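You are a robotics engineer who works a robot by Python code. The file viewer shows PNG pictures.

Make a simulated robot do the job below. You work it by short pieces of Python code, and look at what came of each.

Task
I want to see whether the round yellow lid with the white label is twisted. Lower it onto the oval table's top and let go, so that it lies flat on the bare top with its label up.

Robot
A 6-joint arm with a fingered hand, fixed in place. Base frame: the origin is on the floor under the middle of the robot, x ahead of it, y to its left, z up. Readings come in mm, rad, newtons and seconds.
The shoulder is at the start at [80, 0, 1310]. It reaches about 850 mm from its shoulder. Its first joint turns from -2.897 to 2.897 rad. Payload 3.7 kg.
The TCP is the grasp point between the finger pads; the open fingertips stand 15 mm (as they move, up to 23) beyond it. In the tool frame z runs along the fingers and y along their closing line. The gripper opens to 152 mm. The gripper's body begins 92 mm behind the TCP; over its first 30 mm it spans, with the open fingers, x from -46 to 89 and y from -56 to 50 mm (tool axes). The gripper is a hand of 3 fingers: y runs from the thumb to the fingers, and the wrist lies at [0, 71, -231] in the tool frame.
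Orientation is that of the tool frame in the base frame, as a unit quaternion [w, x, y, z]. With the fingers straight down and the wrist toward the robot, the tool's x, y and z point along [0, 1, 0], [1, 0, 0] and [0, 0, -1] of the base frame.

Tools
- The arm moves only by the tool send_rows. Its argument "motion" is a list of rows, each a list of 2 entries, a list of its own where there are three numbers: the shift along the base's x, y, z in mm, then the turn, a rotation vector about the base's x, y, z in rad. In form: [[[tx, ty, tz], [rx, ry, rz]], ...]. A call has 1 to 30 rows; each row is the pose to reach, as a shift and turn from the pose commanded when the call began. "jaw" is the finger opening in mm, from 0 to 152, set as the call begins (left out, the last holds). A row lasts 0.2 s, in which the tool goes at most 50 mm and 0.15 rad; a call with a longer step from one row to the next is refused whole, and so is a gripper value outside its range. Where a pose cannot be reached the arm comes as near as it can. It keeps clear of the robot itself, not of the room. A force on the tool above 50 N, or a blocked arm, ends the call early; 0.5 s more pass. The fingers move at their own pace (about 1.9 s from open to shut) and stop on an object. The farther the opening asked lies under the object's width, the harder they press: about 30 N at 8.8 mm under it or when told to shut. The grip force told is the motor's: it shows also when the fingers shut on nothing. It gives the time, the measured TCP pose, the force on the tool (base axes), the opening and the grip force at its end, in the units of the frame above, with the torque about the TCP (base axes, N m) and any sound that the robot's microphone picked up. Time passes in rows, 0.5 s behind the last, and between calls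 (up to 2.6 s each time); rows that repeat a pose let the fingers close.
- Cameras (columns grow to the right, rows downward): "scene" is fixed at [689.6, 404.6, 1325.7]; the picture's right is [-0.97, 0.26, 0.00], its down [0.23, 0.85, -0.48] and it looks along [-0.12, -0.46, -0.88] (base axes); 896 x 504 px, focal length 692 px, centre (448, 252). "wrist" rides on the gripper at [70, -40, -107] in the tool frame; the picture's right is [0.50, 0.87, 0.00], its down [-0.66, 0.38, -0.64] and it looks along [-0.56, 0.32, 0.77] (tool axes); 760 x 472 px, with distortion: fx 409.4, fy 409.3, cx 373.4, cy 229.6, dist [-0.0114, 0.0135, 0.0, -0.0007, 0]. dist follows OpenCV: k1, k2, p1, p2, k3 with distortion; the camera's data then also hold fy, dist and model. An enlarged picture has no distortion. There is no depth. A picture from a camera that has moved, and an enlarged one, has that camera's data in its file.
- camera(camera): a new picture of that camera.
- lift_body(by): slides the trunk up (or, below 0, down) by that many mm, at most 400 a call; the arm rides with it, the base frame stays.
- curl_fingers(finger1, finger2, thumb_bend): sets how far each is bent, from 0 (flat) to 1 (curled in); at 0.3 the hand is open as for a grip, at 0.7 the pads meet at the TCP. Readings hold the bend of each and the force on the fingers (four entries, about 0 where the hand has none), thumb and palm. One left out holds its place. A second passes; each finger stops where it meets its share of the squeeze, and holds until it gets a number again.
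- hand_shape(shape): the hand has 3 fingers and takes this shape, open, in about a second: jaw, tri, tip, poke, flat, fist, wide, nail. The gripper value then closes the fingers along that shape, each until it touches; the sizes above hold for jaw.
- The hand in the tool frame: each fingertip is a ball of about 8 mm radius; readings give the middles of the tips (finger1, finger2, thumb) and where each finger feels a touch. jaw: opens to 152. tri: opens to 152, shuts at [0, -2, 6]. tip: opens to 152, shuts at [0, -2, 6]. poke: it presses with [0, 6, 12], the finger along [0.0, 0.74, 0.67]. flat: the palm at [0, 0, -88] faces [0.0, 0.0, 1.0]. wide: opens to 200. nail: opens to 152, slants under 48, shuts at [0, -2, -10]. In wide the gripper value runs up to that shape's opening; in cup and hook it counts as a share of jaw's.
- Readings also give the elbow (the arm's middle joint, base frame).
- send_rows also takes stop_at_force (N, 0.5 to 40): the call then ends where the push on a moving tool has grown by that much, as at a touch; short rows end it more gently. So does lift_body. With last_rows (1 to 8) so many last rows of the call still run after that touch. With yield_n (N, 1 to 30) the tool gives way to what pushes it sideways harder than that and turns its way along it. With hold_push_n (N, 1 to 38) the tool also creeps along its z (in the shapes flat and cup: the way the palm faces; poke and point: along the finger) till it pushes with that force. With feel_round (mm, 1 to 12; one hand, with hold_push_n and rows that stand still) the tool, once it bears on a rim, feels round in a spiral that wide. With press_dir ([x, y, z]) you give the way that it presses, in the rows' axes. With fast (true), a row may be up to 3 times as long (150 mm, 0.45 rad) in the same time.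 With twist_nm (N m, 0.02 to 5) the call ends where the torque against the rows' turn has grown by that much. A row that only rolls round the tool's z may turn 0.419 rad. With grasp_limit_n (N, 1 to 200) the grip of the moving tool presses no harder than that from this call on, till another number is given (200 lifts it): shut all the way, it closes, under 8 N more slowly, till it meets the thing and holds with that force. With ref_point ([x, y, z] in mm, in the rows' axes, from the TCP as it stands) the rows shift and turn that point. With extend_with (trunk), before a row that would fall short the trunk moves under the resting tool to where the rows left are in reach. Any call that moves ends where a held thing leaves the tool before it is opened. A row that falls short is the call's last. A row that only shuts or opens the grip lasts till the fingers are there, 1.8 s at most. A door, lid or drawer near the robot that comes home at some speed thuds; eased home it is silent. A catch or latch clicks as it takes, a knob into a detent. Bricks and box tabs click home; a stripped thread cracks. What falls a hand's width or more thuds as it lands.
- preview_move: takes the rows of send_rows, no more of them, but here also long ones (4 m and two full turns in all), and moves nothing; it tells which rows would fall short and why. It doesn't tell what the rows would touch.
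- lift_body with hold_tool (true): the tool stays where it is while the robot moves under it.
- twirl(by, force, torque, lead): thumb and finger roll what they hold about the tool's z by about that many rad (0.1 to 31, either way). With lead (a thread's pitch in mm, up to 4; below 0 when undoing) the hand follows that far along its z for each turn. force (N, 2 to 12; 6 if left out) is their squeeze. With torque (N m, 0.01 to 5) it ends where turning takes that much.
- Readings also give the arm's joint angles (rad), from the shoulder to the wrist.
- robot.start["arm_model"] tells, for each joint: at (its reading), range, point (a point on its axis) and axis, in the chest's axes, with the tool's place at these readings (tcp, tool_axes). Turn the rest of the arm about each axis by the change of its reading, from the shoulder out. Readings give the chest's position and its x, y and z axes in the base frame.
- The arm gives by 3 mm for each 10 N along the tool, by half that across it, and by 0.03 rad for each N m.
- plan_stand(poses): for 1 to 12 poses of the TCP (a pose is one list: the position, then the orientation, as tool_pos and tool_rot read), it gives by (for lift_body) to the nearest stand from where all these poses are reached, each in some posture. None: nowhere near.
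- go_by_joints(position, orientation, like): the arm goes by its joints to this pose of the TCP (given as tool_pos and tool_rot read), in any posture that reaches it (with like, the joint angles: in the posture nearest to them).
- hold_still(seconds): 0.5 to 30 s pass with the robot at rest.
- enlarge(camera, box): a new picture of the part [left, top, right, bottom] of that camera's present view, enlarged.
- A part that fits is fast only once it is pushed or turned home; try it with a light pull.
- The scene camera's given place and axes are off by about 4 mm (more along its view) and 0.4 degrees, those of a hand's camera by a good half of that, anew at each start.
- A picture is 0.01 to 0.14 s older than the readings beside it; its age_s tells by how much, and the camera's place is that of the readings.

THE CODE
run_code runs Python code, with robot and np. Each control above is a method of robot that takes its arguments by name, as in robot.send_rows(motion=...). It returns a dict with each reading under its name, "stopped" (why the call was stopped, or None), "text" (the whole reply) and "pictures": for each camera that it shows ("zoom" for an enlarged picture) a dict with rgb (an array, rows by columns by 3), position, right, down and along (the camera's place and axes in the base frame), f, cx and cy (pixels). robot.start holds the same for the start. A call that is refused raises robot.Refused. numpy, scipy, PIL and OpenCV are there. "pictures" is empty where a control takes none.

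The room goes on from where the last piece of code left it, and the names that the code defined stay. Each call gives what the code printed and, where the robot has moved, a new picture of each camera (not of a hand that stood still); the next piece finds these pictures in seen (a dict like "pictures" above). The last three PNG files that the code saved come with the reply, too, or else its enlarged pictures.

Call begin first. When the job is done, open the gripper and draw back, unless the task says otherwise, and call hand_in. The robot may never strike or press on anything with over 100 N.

Request:
begin()

```text
The code runs in /workdir/runs/start0.
t: 0.0
tool_pos: [294.1, 58.1, 642.3]
tool_rot: [0.0, 0.707, 0.707, 0.001]
ft_force: [0.7, -0.2, -0.6]
torque: [-0.01, 0.01, -0.01]
grip_width: 151.9
finger_force: 0.1
shape: jaw
bend: [0.3, 0.3, 0.3]
finger forces: [0.1, 0.0, 0.1, 0.0, 0.0, 0.0]
fingertips: [[72.8, 42.2, 6.1], [-72.1, 41.7, 5.7], [0.3, -84.7, 5.8]]
joint angles: [-0.201, 0.028, 0.0, 1.299, 0.141, -2.011, 0.216]
elbow: [121.0, 9.1, 967.5]
trunk travel left (down, up): [-670.0, 170.0]
chest position: [0.7, -0.9, 1309.4]
chest axes: [[1.0, 0.0, 0.0], [0.0, 1.0, 0.0], [0.0, 0.0, 1.0]]
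at 0 s; pictures: scene, wrist
```

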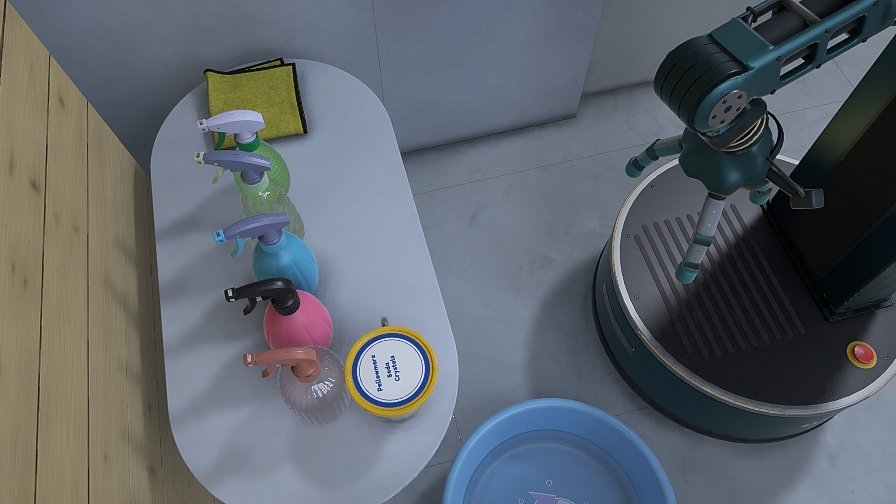

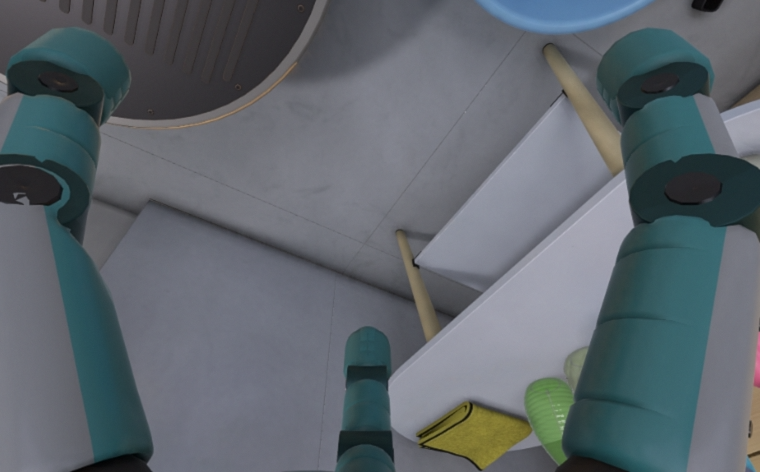

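```python
print(robot.start.keys())
for k,v in robot.start.items():
    if k not in('pictures','text'): print(k,v)
for c,p in robot.start['pictures'].items():
    print(c,{k:v for k,v in p.items() if k!='rgb'})
r=robot.enlarge(camera='scene',box=[310,290,470,450])
print(r['text'])
r=robot.enlarge(camera='scene',box=[130,30,500,504])
```

```text
dict_keys(['stopped', 'text', 't', 'tool_pos', 'tool_rot', 'ft_force', 'torque', 'grip_width', 'finger_force', 'shape', 'bend', 'finger forces', 'fingertips', 'joint angles', 'elbow', 'trunk travel left (down, up)', 'chest position', 'chest axes', 'pictures', 'arm_model'])
stopped None
t 0.0
tool_pos [294.1, 58.1, 642.3]
tool_rot [0.0, 0.707, 0.707, 0.001]
ft_force [0.7, -0.2, -0.6]
torque [-0.01, 0.01, -0.01]
grip_width 151.9
finger_force 0.1
shape jaw
bend [0.3, 0.3, 0.3]
finger forces [0.1, 0.0, 0.1, 0.0, 0.0, 0.0]
fingertips [[72.8, 42.2, 6.1], [-72.1, 41.7, 5.7], [0.3, -84.7, 5.8]]
joint angles [-0.201, 0.028, 0.0, 1.299, 0.141, -2.011, 0.216]
elbow [121.0, 9.1, 967.5]
trunk travel left (down, up) [-670.0, 170.0]
chest position [0.7, -0.9, 1309.4]
chest axes [[1.0, 0.0, 0.0], [0.0, 1.0, 0.0], [0.0, 0.0, 1.0]]
arm_model {'at': [-0.20106, 0.02862, 0.0, 1.29835, 0.14224, -2.0101, 0.21642], 'range': [[-2.86234, 2.86234], [-1.15192, 2.16421], [0.0, 0.0], [0.03491, 2.56563], [-2.86234, 2.86234], [-2.00713, 0.95993], [-3.00197, 3.00197]], 'point': [[80.0, 0.0, 98.3], [80.0, 0.0, 0.1], [82.9, 0.6, -102.3], [123.9, 8.9, -340.1], [195.3, 23.5, -394.3], [364.5, 57.9, -437.3], [319.5, 58.0, -491.0]], 'axis': [[0.0, 0.0, -1.0], [0.1996, -0.9799, 0.0], [0.0, 0.0, 0.0], [0.1996, -0.9799, 0.0], [0.9509, 0.1937, -0.2415], [0.1641, -0.9768, -0.1376], [-0.6419, 0.0002, -0.7668]], 'slides': [False, False, False, False, False, False, False], 'tcp':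 [294.0, 57.9, -668.0], 'tool_axes': [[0.0006, 1.0, -0.0003], [1.0, -0.0006, 0.0011], [0.0011, -0.0003, -1.0]]}
scene {'position': array([ 689.6,  404.6, 1325.7]), 'right': array([-0.9661,  0.2582,  0.    ]), 'down': array([ 0.2264,  0.8471, -0.4808]), 'along': array([-0.1242, -0.4645, -0.8768]), 'f': 692.4, 'cx': 448.0, 'cy': 252.0, 'age_s': 0.025}
wrist {'position': array([255.5, 126.9, 746.9]), 'right': array([0.867 , 0.4984, 0.0015]), 'down': array([ 0.3798, -0.6627,  0.6455]), 'along': array([ 0.3228, -0.559 , -0.7638]), 'f': 409.4, 'cx': 373.4, 'cy': 229.6, 'fy': 409.3, 'dist': array([-0.0114,  0.0135,  0.    , -0.0007,  0.    ]), 'model': 'radial', 'age_s': 0.042}
3.15 times; it has an f, cx and cy of its own
at 0 s; pictures: 002_zoom.png, 003_zoom.png
```

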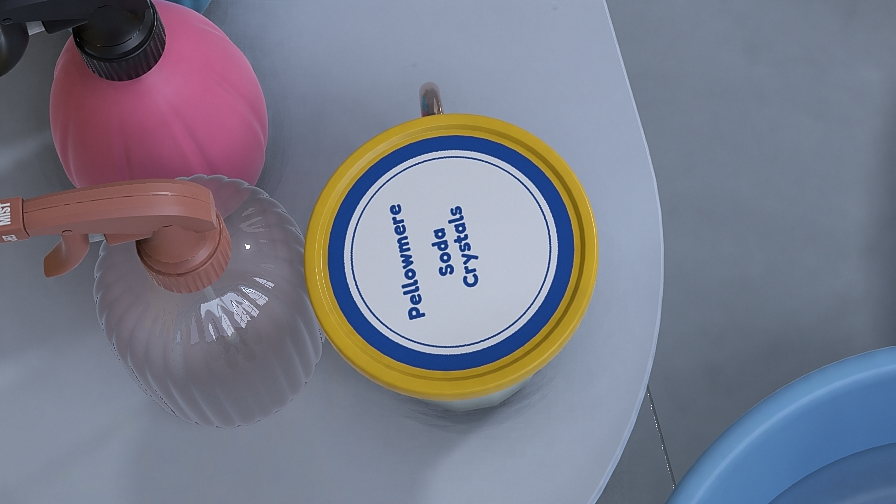

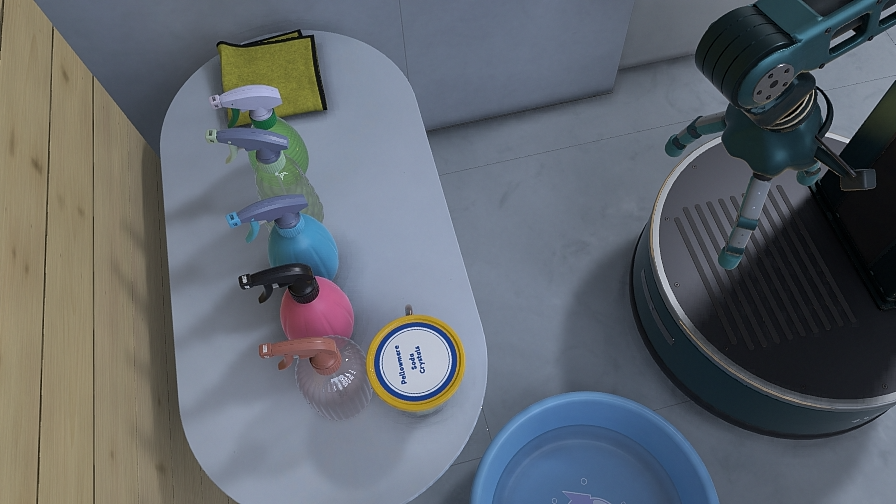

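```python
import cv2
from scipy.spatial.transform import Rotation as Ro
from PIL import Image
def ray(p,u,v):
    if 'dist' in p and p['dist'] is not None:
        K=np.array([[p['f'],0,p['cx']],[0,p.get('fy',p['f']),p['cy']],[0,0,1]])
        x,y=cv2.undistortPoints(np.array([[[u,v]]],float),K,np.array(p['dist'],float))[0,0]
    else:
        x=(u-p['cx'])/p['f'];y=(v-p['cy'])/p['f']
    d=x*np.array(p['right'])+y*np.array(p['down'])+np.array(p['along'])
    return np.array(p['position'],float),d/np.linalg.norm(d)
def onz(p,u,v,z):
    o,d=ray(p,u,v);return o+d*(z-o[2])/d[2]
def tri(*obs):
    A=np.zeros((3,3));b=np.zeros(3);L=[]
    for p,u,v in obs:
        o,d=ray(p,u,v);M=np.eye(3)-np.outer(d,d);A+=M;b+=M@o;L.append((o,M))
    X=np.linalg.solve(A,b)
    return X.round(1),[round(float(np.linalg.norm(M@(X-o))),1) for o,M in L]
def proj(p,X):
    X=np.atleast_2d(X)-np.array(p['position'])
    x=X@np.array(p['right']);y=X@np.array(p['down']);z=X@np.array(p['along'])
    x=x/z;y=y/z
    if 'dist' in p and p['dist'] is not None:
        k1,k2,p1,p2,k3=p['dist'];r2=x*x+y*y;s=1+k1*r2+k2*r2**2+k3*r2**3
        x,y=x*s+2*p1*x*y+p2*(r2+2*x*x),y*s+p1*(r2+2*y*y)+2*p2*x*y
    return np.c_[x*p['f']+p['cx'],y*p.get('fy',p['f'])+p['cy']]
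S0=robot.start['pictures']['scene'];W0=robot.start['pictures']['wrist']
print(tri((S0,307,133),(W0,531,430)))
print(tri((S0,295,63),(W0,470,402)))
print(tri((S0,295,63),(W0,418,438)))
print(tri((S0,307,133),(W0,470,402)))
r=robot.enlarge(camera='wrist',box=[380,340,600,472]);WZ=r['pictures']['zoom']
r=robot.enlarge(camera='scene',box=[180,45,340,165]);SZ=r['pictures']['zoom']
r=robot.enlarge(camera='scene',box=[350,305,430,350])
```

```text
(array([ 727.2, -269.6,  502.3]), [10.3, 10.3])
(array([ 733.4, -422.9,  433.7]), [52.9, 52.9])
(array([ 722.8, -516.2,  414.7]), [0.8, 0.8])
(array([ 727.4, -363.9,  409.2]), [3.1, 3.1])
at 0 s; pictures: 004_zoom.png, 005_zoom.png, 006_zoom.png
```

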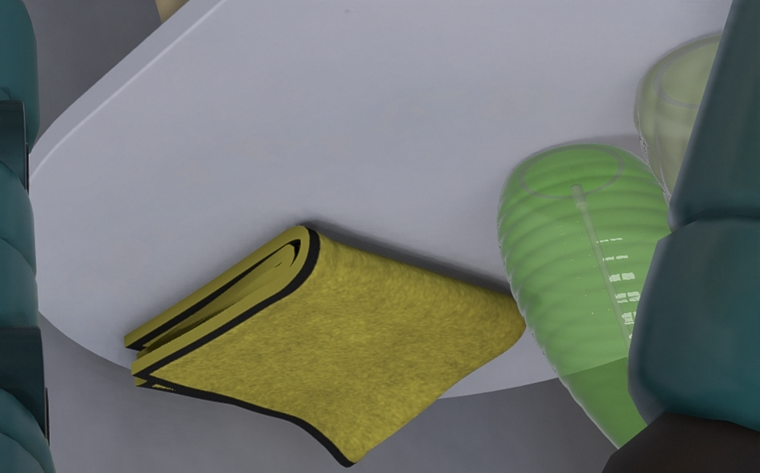

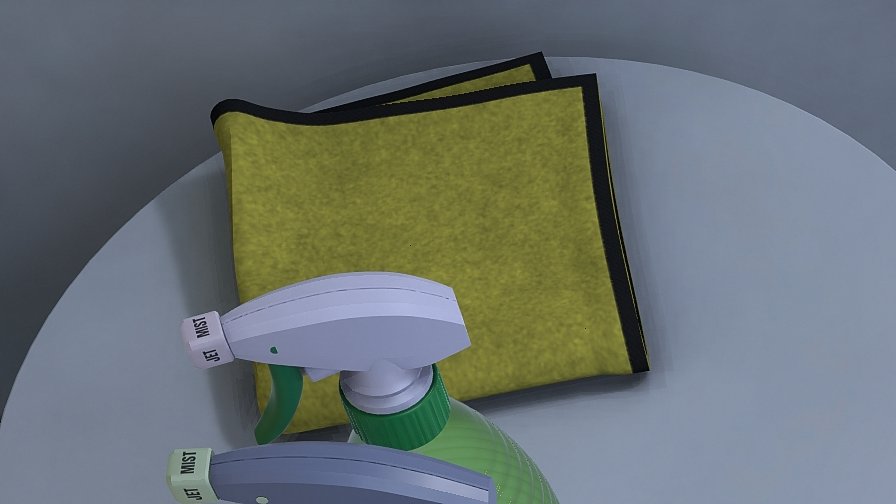

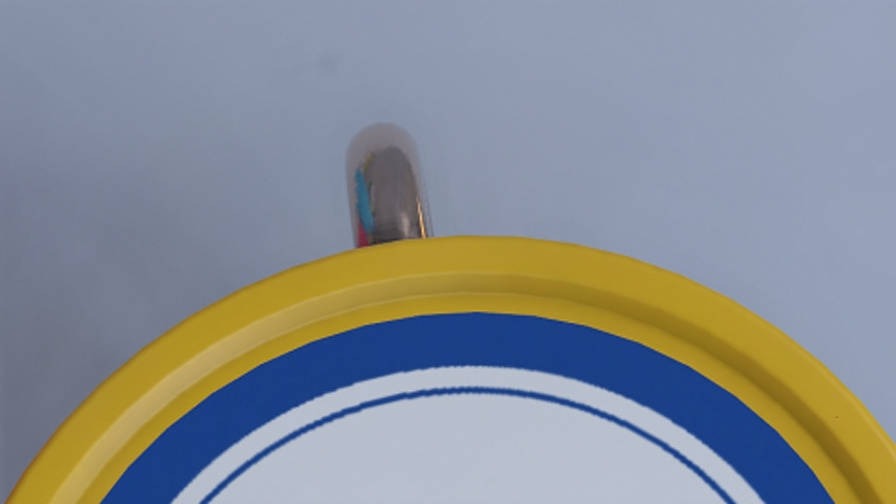

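```python
for z in (400,450,500,550,600):
    print(z,onz(S0,391,371,z).round(), np.linalg.norm(onz(S0,345,374,z)-onz(S0,437,368,z)).round())
print('edge')
for u,v in [(458,380),(440,300),(413,195),(390,120),(330,63),(152,170),(165,380),(215,497),(400,490),(440,440)]:
    print((u,v),onz(S0,u,v,400).round())
print('bottle bases')
for u,v in [(315,385),(298,330),(285,265),(273,220),(262,175)]:
    print(onz(S0,u,v,440).round())
for u,v in [(305,360),(283,295),(270,225),(255,163),(248,123)]:
    print(onz(S0,u,v,600).round())
```

```text
400 [684.  76. 400.] 128.0
450 [684.  94. 450.] 121.0
500 [685. 112. 500.] 114.0
550 [685. 130. 550.] 107.0
600 [685. 147. 600.] 100.0
edge
(458, 380) [597. 113. 400.]
(440, 300) [591. -11. 400.]
(413, 195) [ 586. -201.  400.]
(390, 120) [ 588. -359.  400.]
(330, 63) [ 663. -514.  400.]
(152, 170) [ 985. -358.  400.]
(165, 380) [989.   8. 400.]
(215, 497) [938. 182. 400.]
(400, 490) [708. 235. 400.]
(440, 440) [642. 186. 400.]
bottle bases
[785.  83. 440.]
[795.   0. 440.]
[ 797. -105.  440.]
[ 803. -185.  440.]
[ 808. -271.  440.]
[774. 111. 600.]
[786.  26. 600.]
[787. -72. 600.]
[ 793. -170.  600.]
[ 793. -238.  600.]
at 0 s; pictures: none, as the robot has not moved
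```

```python
def q2R(q): return Ro.from_quat([q[1],q[2],q[3],q[0]])
def R2q(R):
    x,y,z,w=R.as_quat();return [w,x,y,z]
last=robot.start
RD=Ro.from_matrix(np.array([[0,1,0],[1,0,0],[0,0,-1]]).T)
def Rz(a): return Ro.from_rotvec([0,0,np.radians(a)])
def Ry(a): return Ro.from_rotvec([0,np.radians(a),0])
def Rx(a): return Ro.from_rotvec([np.radians(a),0,0])
def rows_to(P,R,step=35,ang=0.11,cur=None):
    cur=cur or last
    p0=np.array(cur['tool_pos']);R0=q2R(cur['tool_rot'])
    d=np.array(P,float)-p0;rv=(R*R0.inv()).as_rotvec() if R is not None else np.zeros(3)
    n=int(max(1,np.ceil(np.linalg.norm(d)/step),np.ceil(np.linalg.norm(rv)/ang)))
    return [[(d*i/n).tolist(),(rv*i/n).tolist()] for i in range(1,n+1)]
def show(r):
    print({k:r.get(k) for k in ('stopped','t','tool_pos','tool_rot','ft_force','torque','grip_width','finger_force','finger forces','fingertips','joint angles')})
def go(P,R=None,step=35,ang=0.11,quiet=False,**kw):
    global last
    rows=rows_to(P,R,step,ang)
    assert len(rows)<=30,len(rows)
    last=robot.send_rows(motion=rows,**kw)
    if not quiet: show(last)
    return last
def prev(P,R):
    print(robot.preview_move(motion=rows_to(P,R))['text'])
R1=Ry(-22)*Rz(60)*RD
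prev([470,110,580],R1)
R1b=Rz(0)*Ry(-22)*Rz(35)*RD
prev([470,170,580],R1b)
```

```text
would fall short: row 9, 10, 11 (row 9: the arm is stretched; short by 5.0 mm and 0.017 rad; the last pose is in reach with the trunk moved by -100.0 mm; with extend_with the robot looks for a place from which the rows are in reach)
fingertips at the last pose, as now bent (base frame): [[433.0, 183.0, 558.0], [550.0, 110.0, 605.0], [433.0, 37.0, 558.0]]
would fall short: row 6, 7 (row 6: the arm is stretched; short by 32.0 mm and 0.105 rad; the last pose is in reach with the trunk moved by -150.0 mm; with extend_with the robot looks for a place from which the rows are in reach)
fingertips at the last pose, as now bent (base frame): [[465.0, 254.0, 571.0], [543.0, 134.0, 602.0], [408.0, 122.0, 548.0]]
at 0 s; pictures: scene, wrist
```

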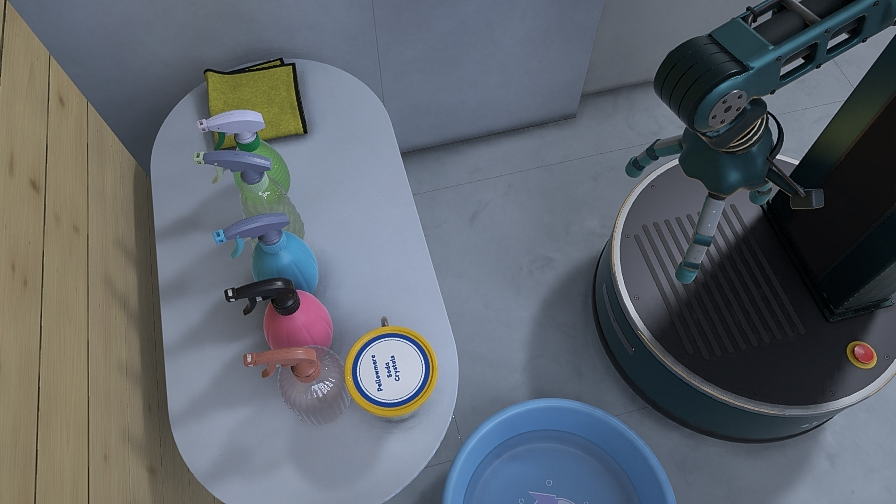

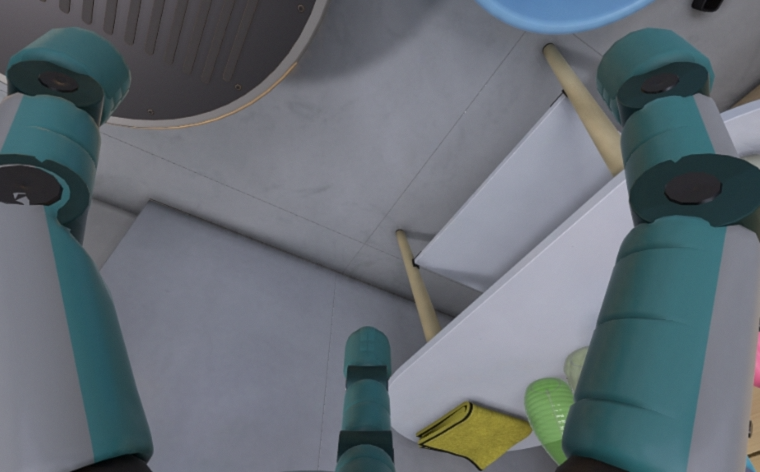

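```python
def pose(P,R): return list(map(float,P))+list(map(float,R2q(R)))
for nm,ps in [('view',[pose([470,110,580],R1)]),
  ('grasp0',[pose([685,110,500],RD),pose([685,110,620],RD),pose([670,-130,410],RD)]),
  ('grasp180',[pose([685,110,500],Rz(180)*RD),pose([670,-130,410],Rz(180)*RD)]),
  ('grasp90',[pose([685,110,500],Rz(90)*RD),pose([670,-130,410],Rz(90)*RD)]),
  ('grasp-90',[pose([685,110,500],Rz(-90)*RD),pose([670,-130,410],Rz(-90)*RD)])]:
    try: print(nm,robot.plan_stand(poses=ps)['text'])
    except Exception as e: print(nm,e)
```

```text
view by: -200.0
grasp0 by: None
grasp180 by: -600.0
grasp90 by: None
grasp-90 by: None
at 0 s; pictures: scene, wrist
```

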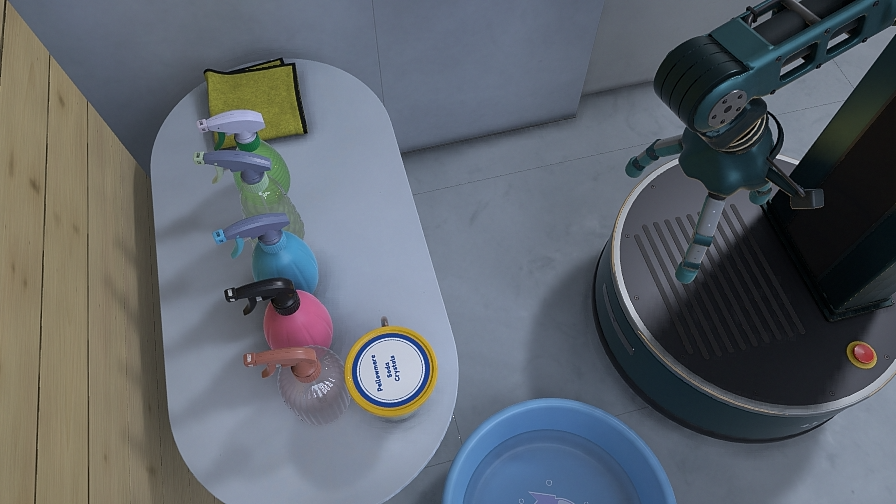

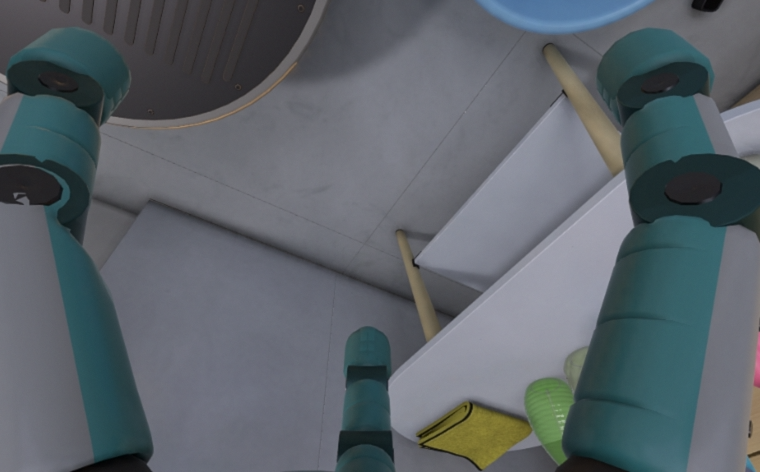

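```python
from scipy.optimize import least_squares
AM=robot.start['arm_model']
at=np.array(AM['at']);rng=np.array(AM['range']);pts=np.array(AM['point']);axs=np.array(AM['axis'])
TA=np.array(AM['tool_axes']).T
act=[0,1,3,4,5,6]
def fk(q,chestz,full=False):
    R=np.eye(3);t=np.zeros(3);J=[]
    for i in range(7):
        J.append(R@pts[i]+t+[0,0,chestz])
        if i==2: continue
        Ri=Ro.from_rotvec(axs[i]/np.linalg.norm(axs[i])*(q[i]-at[i])).as_matrix()
        t=t+R@(pts[i]-Ri@pts[i]);R=R@Ri
    P=R@np.array(AM['tcp'])+t+[0,0,chestz]
    return (P,Ro.from_matrix(R@TA),J) if full else (P,Ro.from_matrix(R@TA))
def ik(P,R,chestz,q0):
    def f(x):
        q=np.zeros(7);q[act]=x;p,r=fk(q,chestz)
        return np.r_[p-P,300*(r*R.inv()).as_rotvec()]
    x0=np.clip(np.array(q0)[act],rng[act,0]+1e-3,rng[act,1]-1e-3)
    s=least_squares(f,x0,bounds=(rng[act,0],rng[act,1]),max_nfev=60)
    q=np.zeros(7);q[act]=s.x
    return q,np.linalg.norm(s.fun)
def allik(P,R,cz):
    out=[]
    for q4,q5,q6 in [(0,-1,0),(0.8,-1,2),(-0.8,-1,-2),(0.8,-1,-2),(-0.8,-1,2),(2.3,0.7,0),(-2.3,0.7,0)]:
        q,e=ik(np.array(P,float),R,cz,[-0.1,1.0,0,0.8,q4,q5,q6])
        if e<1 and not any(np.abs(q-o).max()<0.05 for o in out): out.append(q)
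    return out
for cz in (900,800,700):
  for yaw in (120,150,180,210,230,250):
    for P in ([685,110,500],[670,-130,410]):
        print(cz,yaw,P,[q.round(2).tolist() for q in allik(P,Rz(yaw)*RD,cz)])
```

```text
900 120 [685, 110, 500] []
900 120 [670, -130, 410] []
900 150 [685, 110, 500] [[-0.26, 0.95, 0.0, 0.75, -0.51, -1.21, -2.3]]
900 150 [670, -130, 410] [[0.18, 0.85, 0.0, 0.61, -0.3, -0.82, -2.66], [0.18, 0.85, 0.0, 0.61, 2.84, 0.82, 0.48]]
900 180 [685, 110, 500] [[-0.2, 0.87, 0.0, 0.93, -0.14, -1.12, -2.92]]
900 180 [670, -130, 410] [[0.25, 0.84, 0.0, 0.64, 0.22, -0.81, 2.8]]
900 210 [685, 110, 500] [[-0.14, 0.88, 0.0, 0.9, 0.27, -1.14, 2.72]]
900 210 [670, -130, 410] []
900 230 [685, 110, 500] [[-0.1, 0.95, 0.0, 0.75, 0.5, -1.21, 2.31]]
900 230 [670, -130, 410] []
900 250 [685, 110, 500] [[-0.07, 1.15, 0.0, 0.32, 0.67, -1.22, 1.84]]
900 250 [670, -130, 410] []
800 120 [685, 110, 500] [[-0.29, 1.21, 0.0, 0.57, -0.68, -1.58, -1.88]]
800 120 [670, -130, 410] [[0.12, 0.93, 0.0, 0.83, -0.56, -1.33, -2.2]]
800 150 [685, 110, 500] [[-0.26, 1.03, 0.0, 0.97, -0.47, -1.48, -2.44]]
800 150 [670, -130, 410] [[0.18, 0.84, 0.0, 1.03, -0.24, -1.21, -2.79]]
800 180 [685, 110, 500] [[-0.2, 0.96, 0.0, 1.12, -0.13, -1.39, -2.96]]
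800 180 [670, -130, 410] [[0.25, 0.83, 0.0, 1.05, 0.17, -1.2, 2.89]]
800 210 [685, 110, 500] [[-0.14, 0.97, 0.0, 1.09, 0.25, -1.41, 2.8]]
800 210 [670, -130, 410] [[0.3, 0.91, 0.0, 0.88, 0.51, -1.31, 2.3]]
800 230 [685, 110, 500] [[-0.1, 1.03, 0.0, 0.98, 0.47, -1.47, 2.45]]
800 230 [670, -130, 410] [[0.33, 1.03, 0.0, 0.61, 0.65, -1.4, 1.91]]
800 250 [685, 110, 500] [[-0.07, 1.12, 0.0, 0.76, 0.63, -1.56, 2.09]]
800 250 [670, -130, 410] []
700 120 [685, 110, 500] [[-0.29, 1.35, 0.0, 0.63, -0.69, -1.74, -2.01]]
700 120 [670, -130, 410] [[0.12, 1.02, 0.0, 1.02, -0.54, -1.57, -2.35]]
700 150 [685, 110, 500] [[-0.26, 1.19, 0.0, 1.0, -0.47, -1.65, -2.53]]
700 150 [670, -130, 410] [[0.18, 0.95, 0.0, 1.19, -0.22, -1.47, -2.85]]
700 180 [685, 110, 500] [[-0.2, 1.13, 0.0, 1.15, -0.13, -1.59, -2.99]]
700 180 [670, -130, 410] [[0.25, 0.94, 0.0, 1.2, 0.16, -1.46, 2.94]]
700 210 [685, 110, 500] [[-0.14, 1.14, 0.0, 1.12, 0.25, -1.6, 2.85]]
700 210 [670, -130, 410] [[0.3, 1.01, 0.0, 1.06, 0.49, -1.55, 2.44]]
700 230 [685, 110, 500] [[-0.1, 1.19, 0.0, 1.01, 0.47, -1.65, 2.54]]
700 230 [670, -130, 410] [[0.33, 1.09, 0.0, 0.86, 0.64, -1.64, 2.1]]
700 250 [685, 110, 500] [[-0.07, 1.27, 0.0, 0.8, 0.63, -1.71, 2.21]]
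700 250 [670, -130, 410] [[0.33, 1.25, 0.0, 0.5, 0.71, -1.7, 1.7]]
at 0 s; pictures: none, as the robot has not moved
```

```python
print(allik([470,110,780],R1,1310))
t=robot.preview_move(motion=rows_to([470,110,780],R1))['text'];print(t)
if 'would fall short' not in t:
    go([470,110,780],R1)
```

```text
[]
would fall short: row 1, 2, 3, 4, 5, 6, 7, 8, 9, 10, 11 (row 1: joint 5 at its end (1 is at the shoulder); short by 18.0 mm and 0.087 rad; another posture of the arm reaches the last pose; with extend_with the robot looks for a place from which the rows are in reach)
fingertips at the last pose, as now bent (base frame): [[433.0, 183.0, 758.0], [550.0, 110.0, 805.0], [433.0, 37.0, 758.0]]
at 0 s; pictures: scene, wrist
```

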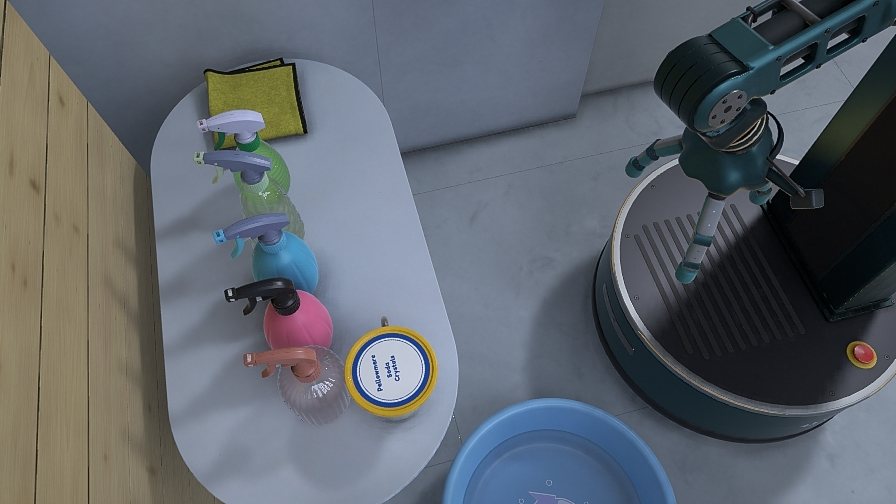

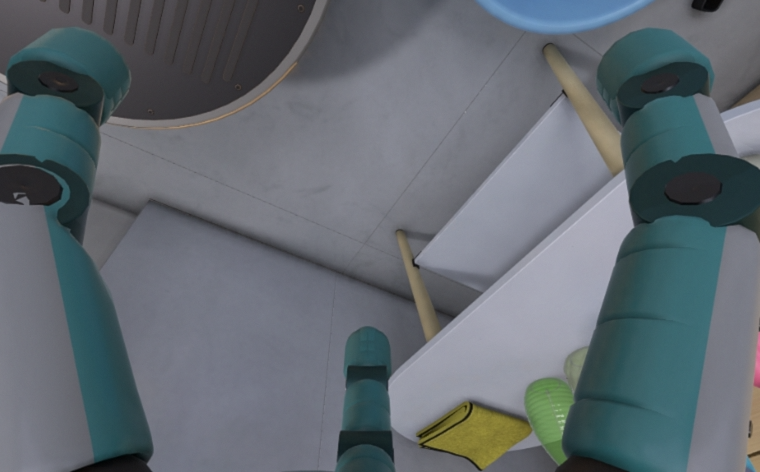

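```python
t=robot.preview_move(motion=rows_to([460,110,610],R1))['text'];print(t)
if 'would fall short' not in t:
    go([460,110,610],R1)
```

```text
every row is in reach
fingertips at the last pose, as now bent (base frame): [[423.0, 183.0, 588.0], [540.0, 110.0, 635.0], [423.0, 37.0, 588.0]]
{'stopped': None, 't': 2.7, 'tool_pos': [460.0, 111.2, 608.8], 'tool_rot': [0.183, 0.254, 0.948, 0.049], 'ft_force': [0.3, -0.1, 0.2], 'torque': [0.0, 0.02, -0.05], 'grip_width': 151.9, 'finger_force': 0.0, 'finger forces': [0.0, 0.0, 0.1, 0.0, 0.1, 0.0], 'fingertips': [[72.8, 42.2, 6.1], [-72.1, 41.7, 5.7], [0.3, -84.7, 5.8]], 'joint angles': [-0.482, 0.424, 0.0, 0.55, -0.525, -1.325, -0.223]}
at 3 s; pictures: scene, wrist
```

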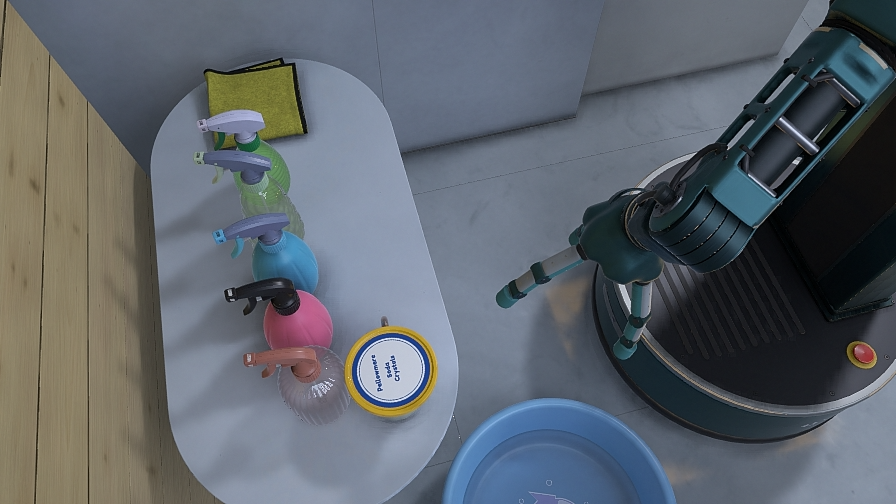

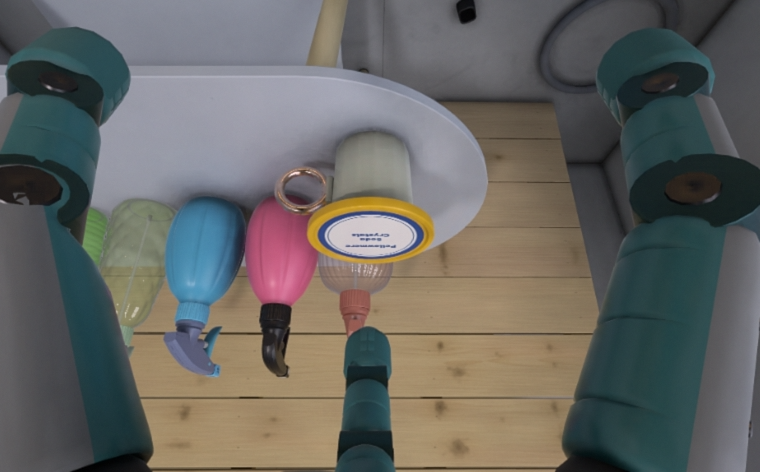

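```python
W1=seen['wrist'];S1=seen['scene']
r=robot.enlarge(camera='wrist',box=[260,115,460,285]);WZ1=r['pictures']['zoom']
r=robot.enlarge(camera='scene',box=[330,310,450,430]);SZ1=r['pictures']['zoom']
for p in (WZ1,SZ1): print({k:v for k,v in p.items() if k!='rgb'})
```

```text
{'position': array([348.3, 110.7, 676.7]), 'right': array([-0.e+00,  1.e+00, -3.e-04]), 'down': array([4.705e-01, 4.000e-04, 8.824e-01]), 'along': array([ 8.824e-01, -1.000e-04, -4.705e-01]), 'f': 1136.2, 'cx': 417.0, 'cy': 318.6, 'age_s': 0.033}
{'position': array([ 689.6,  404.6, 1325.7]), 'right': array([-0.9661,  0.2582,  0.    ]), 'down': array([ 0.2264,  0.8471, -0.4808]), 'along': array([-0.1242, -0.4645, -0.8768]), 'f': 2907.9, 'cx': 691.6, 'cy': -243.6, 'age_s': 0.016}
at 3 s; pictures: 021_zoom.png, 022_zoom.png
```

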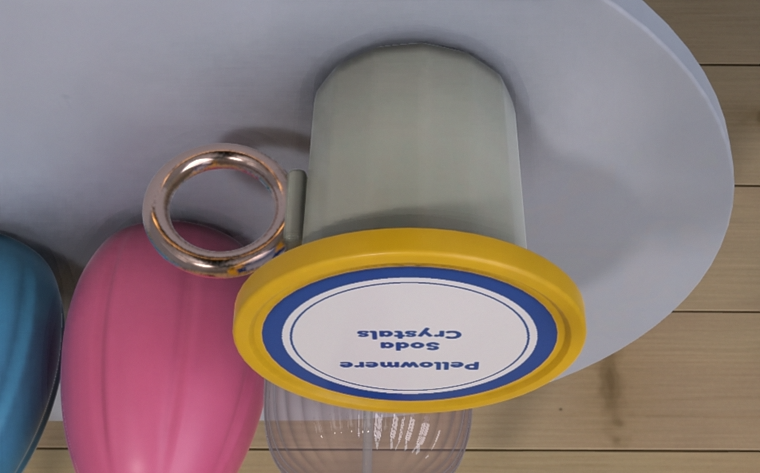

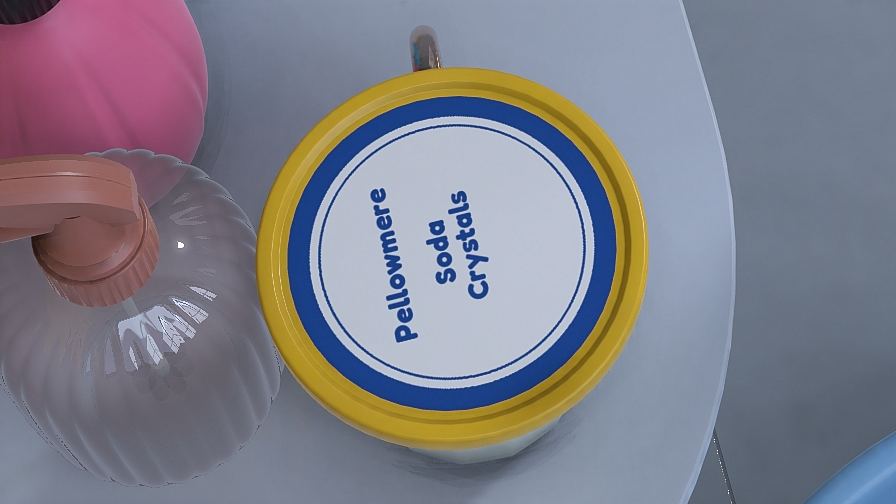

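```python
def bluecont(p):
    h=cv2.cvtColor(p['rgb'],cv2.COLOR_RGB2HSV)
    m=((h[...,0]>105)&(h[...,0]<125)&(h[...,1]>110)&(h[...,2]>60)).astype(np.uint8)
    cs,_=cv2.findContours(m,cv2.RETR_EXTERNAL,cv2.CHAIN_APPROX_NONE)
    return max(cs,key=cv2.contourArea)[:,0].astype(float)
def yelcont(p):
    h=cv2.cvtColor(p['rgb'],cv2.COLOR_RGB2HSV)
    m=((h[...,0]>17)&(h[...,0]<32)&(h[...,1]>130)&(h[...,2]>60)).astype(np.uint8)
    cs,_=cv2.findContours(m,cv2.RETR_EXTERNAL,cv2.CHAIN_APPROX_NONE)
    return max(cs,key=cv2.contourArea)[:,0].astype(float)
def fitcirc(views,x0,tilt=True):
    rs=[]
    for p,c in views:
        c=c[::4];D=np.array([ray(p,u,v)[1] for u,v in c]);rs.append((np.array(p['position']),D))
    def f(x):
        C=x[:3];n=np.array([x[4],x[5],1.]) if tilt else np.array([0,0,1.]);n/=np.linalg.norm(n);e=[]
        for o,D in rs:
            X=o+D*(((C-o)@n)/(D@n))[:,None];e.append(np.linalg.norm(X-C,axis=1)-x[3])
        return np.concatenate(e)
    s=least_squares(f,x0,loss='soft_l1',f_scale=0.5)
    return s.x.round(3),np.sqrt(np.mean(s.fun**2)).round(2)
bw,bs=bluecont(WZ1),bluecont(SZ1)
print(fitcirc([(WZ1,bw),(SZ1,bs)],[685,110,500,48,0,0]))
print(fitcirc([(WZ1,bw),(SZ1,bs)],[685,110,500,48,0,0],False))
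print('P',tri((WZ1,478,364),(SZ1,407,341)),'C',tri((WZ1,461,335),(SZ1,479,298)))
yw,ys=yelcont(WZ1),yelcont(SZ1)
print(yw.min(0),yw.max(0),ys.min(0),ys.max(0))
print('mug base near',[onz(WZ1,415,43,z).round(1) for z in (390,400,410)])
print('clear cap',tri((W1,355,303),(S1,306,368)))
print('pink cap',tri((W1,276,316),(S1,286,301)))
print('blue cap',tri((W1,192,313),(S1,272,236)))
print('blue nozzle',tri((W1,215,371),(S1,217,238)))
print('pink nozzle',tri((W1,284,372),(S1,229,295)))
```

```text
(array([6.84454e+02, 1.11122e+02, 5.05442e+02, 4.78790e+01, 3.00000e-03,
       2.30000e-02]), np.float64(1.25))
(array([684.471, 111.105, 505.463,  47.946,   0.   ,   0.   ]), np.float64(1.29))
P (array([703.3, 133.4, 504.5]), [1.7, 1.7]) C (array([680.2, 126.6, 505.2]), [1.5, 1.5])
[234. 227.] [585. 412.] [256.  68.] [647. 446.]
mug base near [array([670.1, 109.9, 390. ]), array([658.8, 109.9, 400. ]), array([647.6, 109.9, 410. ])]
clear cap (array([782.2,  92.5, 535.8]), [2.1, 2.1])
pink cap (array([790.2,   5.4, 548. ]), [2.0, 2.0])
blue cap (array([794.4, -91.6, 544.3]), [0.0, 0.0])
blue nozzle (array([852.2, -74.6, 596.4]), [1.5, 1.5])
pink nozzle (array([846.3,   7.6, 598.6]), [1.0, 1.0])
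at 3 s; pictures: none, as the robot has not moved
```

```python
def circ(C,r,n=120):
    a=np.linspace(0,2*np.pi,n);return np.c_[C[0]+r*np.cos(a),C[1]+r*np.sin(a),np.full(n,C[2])]
def c2d(p,c,z):
    X=np.array([onz(p,u,v,z) for u,v in c[::3]])[:,:2]
    s=least_squares(lambda x:np.linalg.norm(X-x[:2],axis=1)-x[2],[*X.mean(0),50],loss='soft_l1',f_scale=0.3)
    return s.x.round(1),np.sqrt(np.mean(s.fun**2)).round(2)
for z in (503,505,507): print(z,c2d(WZ1,bw,z),c2d(SZ1,bs,z))
# silhouette fit of a cylinder: hull of two circles
def silfit(p,c,x0):
    c=c[::4]
    def f(x):
        P=np.vstack([proj(p,circ([x[0],x[1],x[2]],x[4],200)),proj(p,circ([x[0],x[1],x[3]],x[4],200))]).astype(np.float32)
        h=cv2.convexHull(P)
        return np.array([cv2.pointPolygonTest(h,(float(u),float(v)),True) for u,v in c])
    return f
f=silfit(WZ1,yw,None)
cw=c2d(WZ1,bw,505)[0]
s=least_squares(lambda x:f([cw[0],cw[1],*x]),[507,497,57],diff_step=1e-3,loss='soft_l1');print(s.x,np.sqrt(np.mean(s.fun**2)))
im=WZ1['rgb'].copy()
for C,rr,col in [([cw[0],cw[1],s.x[0]],s.x[2],(255,0,0)),([cw[0],cw[1],s.x[1]],s.x[2],(0,255,0)),([cw[0],cw[1],505],cw[2],(0,255,255))]:
    cv2.polylines(im,[proj(WZ1,circ(C,rr)).round().astype(np.int32)],True,col,1)
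Image.fromarray(im).resize((1520,944)).save('ov.png')
# table height from the straight near edge in both cameras
for z in (395,400,405,410,415):
    print(z,[onz(W1,u,v,z).round()[:2].tolist() for u,v in [(150,76),(250,76),(310,77)]],[onz(S0,u,v,z).round()[:2].tolist() for u,v in [(413,195),(440,300)]])
```

```text
503 (array([689.7, 108. ,  48.3]), np.float64(0.34)) (array([684.3, 110.7,  48.2]), np.float64(0.09))
505 (array([685.7, 108.1,  47.8]), np.float64(0.34)) (array([684.4, 111.4,  48. ]), np.float64(0.09))
507 (array([681.8, 108.1,  47.2]), np.float64(0.34)) (array([684.4, 112.1,  47.9]), np.float64(0.09))
[506.09337531 497.44736212  57.65254971] 0.5545580748789174
395 [[596.0, -81.0], [596.0, 5.0], [597.0, 56.0]] [[585.0, -204.0], [590.0, -13.0]]
400 [[592.0, -78.0], [592.0, 7.0], [593.0, 57.0]] [[586.0, -201.0], [591.0, -11.0]]
405 [[587.0, -74.0], [587.0, 8.0], [588.0, 58.0]] [[586.0, -197.0], [591.0, -9.0]]
410 [[583.0, -71.0], [583.0, 10.0], [584.0, 59.0]] [[587.0, -194.0], [592.0, -7.0]]
415 [[579.0, -68.0], [579.0, 12.0], [580.0, 60.0]] [[587.0, -191.0], [592.0, -4.0]]
at 3 s; pictures: ov.png
```

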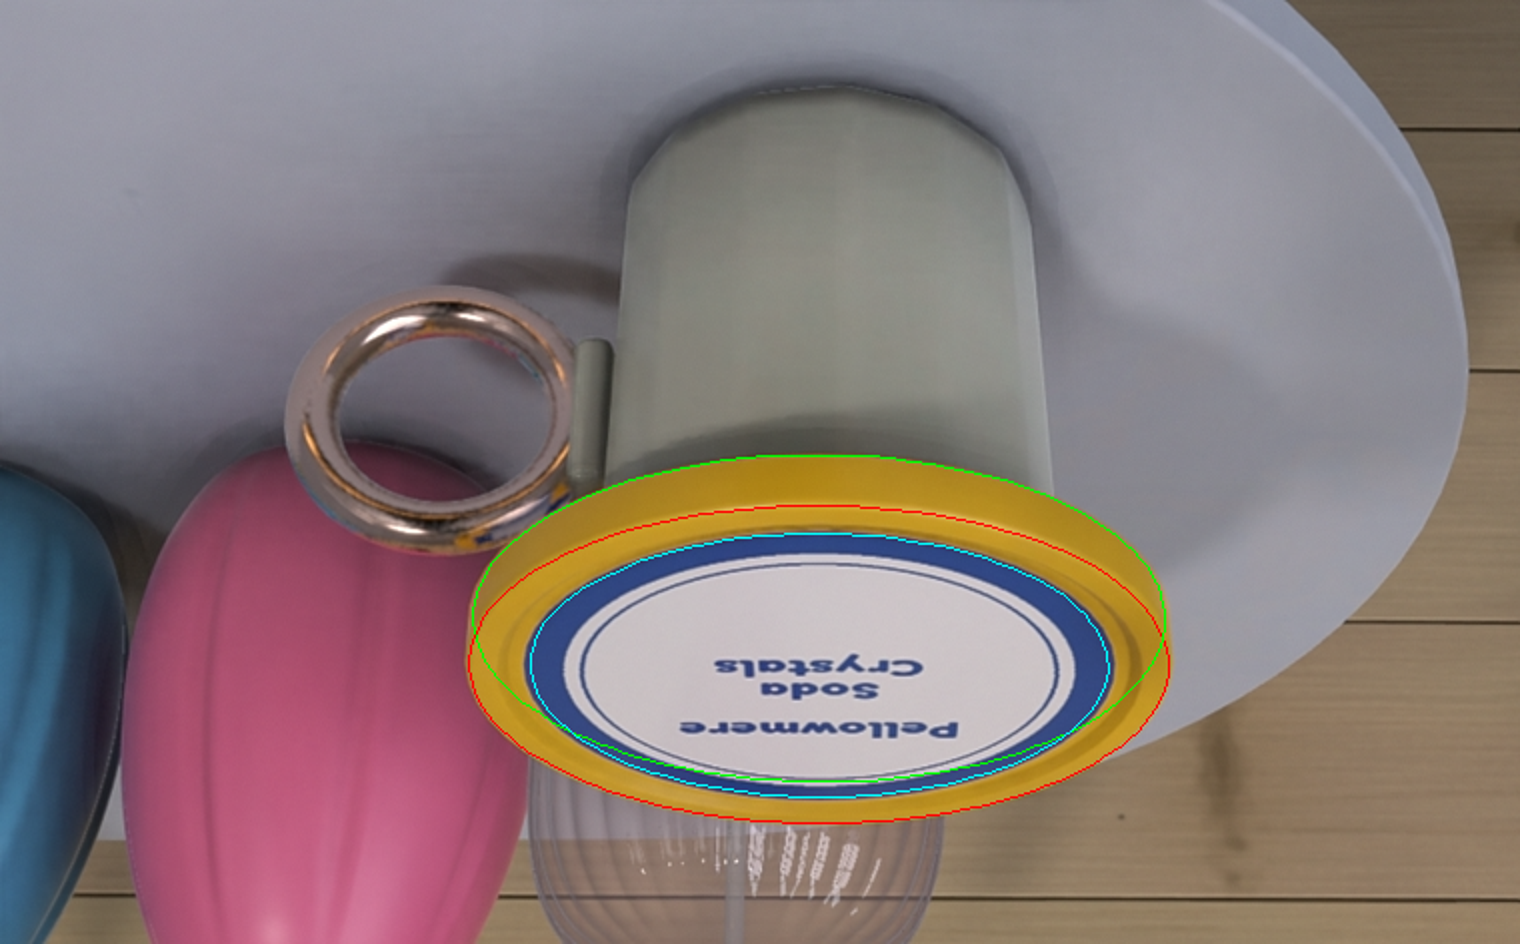

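```python
r=robot.enlarge(camera='wrist',box=[110,40,370,210]);WZ2=r['pictures']['zoom']
r=robot.enlarge(camera='scene',box=[280,130,470,330]);SZ2=r['pictures']['zoom']
```

```text
at 3 s; pictures: 023_zoom.png, 024_zoom.png
```

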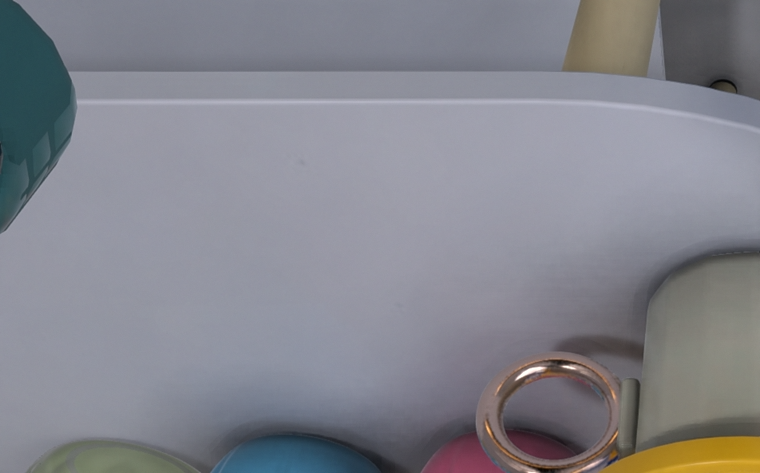

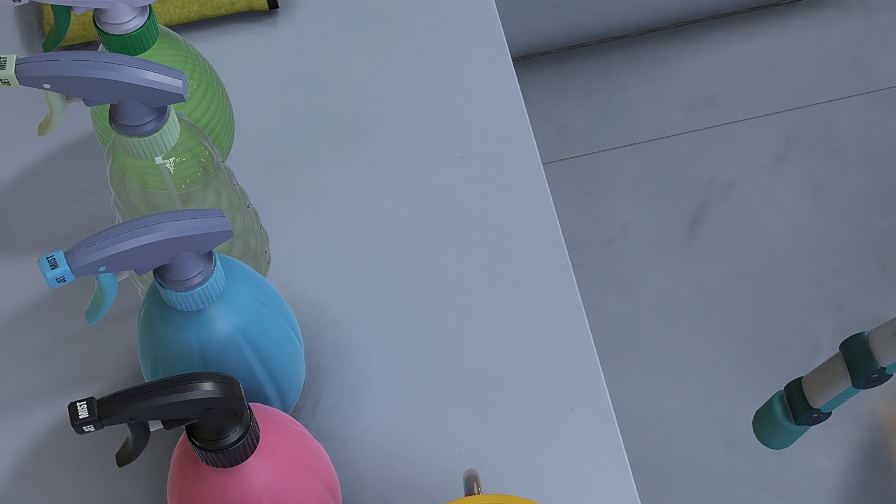

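```python
print(last['text'])
cz=last['chest position'][2]
q=np.array(last['joint angles']);p,R=fk(q,cz);print(p,(R*q2R(last['tool_rot']).inv()).as_rotvec())
RG=Rz(135)*RD
for P,cz_ in [([460,110,610],1310),([460,110,640],1310),([460,110,640],1200),([460,110,640],1100),([460,110,640],1000),([460,110,640],900),([560,110,640],1100),([560,110,640],1000),([560,110,640],900),([560,110,600],850),([685,109,600],900),([685,109,600],850),([685,109,560],850),([685,109,510],850),([662,-130,560],850),([662,-130,415],850),([662,-130,415],800),([685,109,560],800)]:
    print(P,cz_,[q.round(2).tolist() for q in allik(P,RG,cz_)])
```

```text
t: 2.7
tool_pos: [460.0, 111.2, 608.8]
tool_rot: [0.183, 0.254, 0.948, 0.049]
ft_force: [0.3, -0.1, 0.2]
torque: [0.0, 0.02, -0.05]
grip_width: 151.9
finger_force: 0.0
shape: jaw
bend: [0.3, 0.3, 0.3]
finger forces: [0.0, 0.0, 0.1, 0.0, 0.1, 0.0]
fingertips: [[72.8, 42.2, 6.1], [-72.1, 41.7, 5.7], [0.3, -84.7, 5.8]]
joint angles: [-0.482, 0.424, 0.0, 0.55, -0.525, -1.325, -0.223]
elbow: [231.8, 82.2, 1009.3]
joints allow a turn about the tool's z of: [3.491, -2.443]
trunk travel left (down, up): [-670.0, 170.0]
chest position: [1.1, -0.6, 1309.4]
chest axes: [[1.0, 0.0, -0.0004], [0.0, 1.0, -0.0002], [0.0004, 0.0002, 1.0]]
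[460.09971802 109.84632436 609.47737246] [ 0.00074281 -0.00033221 -0.00247685]
[460, 110, 610] 1310 [[-0.45, 0.39, 0.0, 0.63, -0.84, -0.95, -1.42], [-0.45, 0.39, 0.0, 0.63, 2.3, 0.95, 1.72]]
[460, 110, 640] 1310 [[-0.45, 0.3, 0.0, 0.92, -0.75, -1.09, -1.59]]
[460, 110, 640] 1200 [[-0.45, 0.2, 0.0, 1.49, -0.66, -1.46, -1.91]]
[460, 110, 640] 1100 [[-0.45, 0.25, 0.0, 1.81, -0.66, -1.75, -2.13]]
[460, 110, 640] 1000 []
[460, 110, 640] 900 []
[560, 110, 640] 1100 [[-0.36, 0.52, 0.0, 1.38, -0.62, -1.56, -2.1]]
[560, 110, 640] 1000 [[-0.36, 0.62, 0.0, 1.59, -0.65, -1.81, -2.29]]
[560, 110, 640] 900 []
[560, 110, 600] 850 []
[685, 109, 600] 900 [[-0.28, 1.09, 0.0, 0.83, -0.6, -1.54, -2.18]]
[685, 109, 600] 850 [[-0.28, 1.16, 0.0, 0.87, -0.6, -1.63, -2.24]]
[685, 109, 560] 850 [[-0.28, 1.11, 0.0, 0.84, -0.6, -1.56, -2.19]]
[685, 109, 510] 850 [[-0.28, 1.06, 0.0, 0.75, -0.6, -1.45, -2.11]]
[662, -130, 560] 850 [[0.15, 0.95, 0.0, 1.19, -0.39, -1.54, -2.62]]
[662, -130, 415] 850 [[0.15, 0.82, 0.0, 0.89, -0.43, -1.16, -2.44]]
[662, -130, 415] 800 [[0.15, 0.84, 0.0, 1.04, -0.41, -1.31, -2.52]]
[685, 109, 560] 800 [[-0.28, 1.18, 0.0, 0.87, -0.6, -1.65, -2.25]]
at 3 s; pictures: none, as the robot has not moved
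```

```python
def sgo(P,R,**kw):
    t=robot.preview_move(motion=rows_to(P,R))['text']
    if 'would fall short' in t: print(t); raise RuntimeError('short')
    return go(P,R,**kw)
sgo([480,90,650],RG)
last=robot.lift_body(by=-220,hold_tool=True);show(last)
sgo([600,70,650],RG)
last=robot.lift_body(by=-170,hold_tool=True);show(last);print(last['chest position'])
```

```text
{'stopped': None, 't': 5.7, 'tool_pos': [479.4, 88.0, 650.0], 'tool_rot': [0.0, -0.384, 0.923, 0.002], 'ft_force': [0.3, 0.8, -0.1], 'torque': [-0.05, 0.01, -0.04], 'grip_width': 151.9, 'finger_force': 0.1, 'finger forces': [0.0, 0.0, 0.1, 0.1, 0.1, 0.0], 'fingertips': [[72.8, 42.2, 6.1], [-72.1, 41.7, 5.7], [0.3, -84.7, 5.8]], 'joint angles': [-0.374, 0.311, 0.0, 0.949, -0.731, -1.068, -1.682]}
{'stopped': None, 't': 9.4, 'tool_pos': [479.3, 88.5, 650.3], 'tool_rot': [0.001, -0.382, 0.924, 0.003], 'ft_force': [0.1, 0.7, 0.3], 'torque': [-0.01, 0.0, -0.01], 'grip_width': 151.9, 'finger_force': 0.1, 'finger forces': [0.1, 0.0, 0.1, 0.1, 0.1, 0.0], 'fingertips': [[72.8, 42.2, 6.1], [-72.1, 41.7, 5.7], [0.3, -84.7, 5.8]], 'joint angles': [-0.374, 0.3, 0.0, 1.824, -0.639, -1.758, -2.222]}
{'stopped': None, 't': 10.7, 'tool_pos': [601.3, 69.4, 650.9], 'tool_rot': [0.001, -0.383, 0.924, 0.002], 'ft_force': [-0.2, -0.3, 0.5], 'torque': [0.01, 0.01, 0.01], 'grip_width': 151.9, 'finger_force': 0.0, 'finger forces': [0.0, 0.1, 0.0, 0.1, 0.0, 0.0], 'fingertips': [[72.8, 42.2, 6.1], [-72.1, 41.7, 5.7], [0.3, -84.7, 5.8]], 'joint angles': [-0.248, 0.616, 0.0, 1.278, -0.585, -1.503, -2.187]}
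{'stopped': None, 't': 13.6, 'tool_pos': [600.2, 71.1, 650.8], 'tool_rot': [0.001, -0.383, 0.924, -0.001], 'ft_force': [-0.2, 0.5, -0.1], 'torque': [0.02, 0.01, 0.0], 'grip_width': 151.9, 'finger_force': 0.1, 'finger forces': [0.1, 0.0, 0.0, 0.0, 0.1, 0.0], 'fingertips': [[72.8, 42.2, 6.1], [-72.1, 41.7, 5.7], [0.3, -84.7, 5.8]], 'joint angles': [-0.25, 0.838, 0.0, 1.531, -0.623, -1.892, -2.454]}
[0.8, 0.5, 922.0]
at 14 s; pictures: scene, wrist
```

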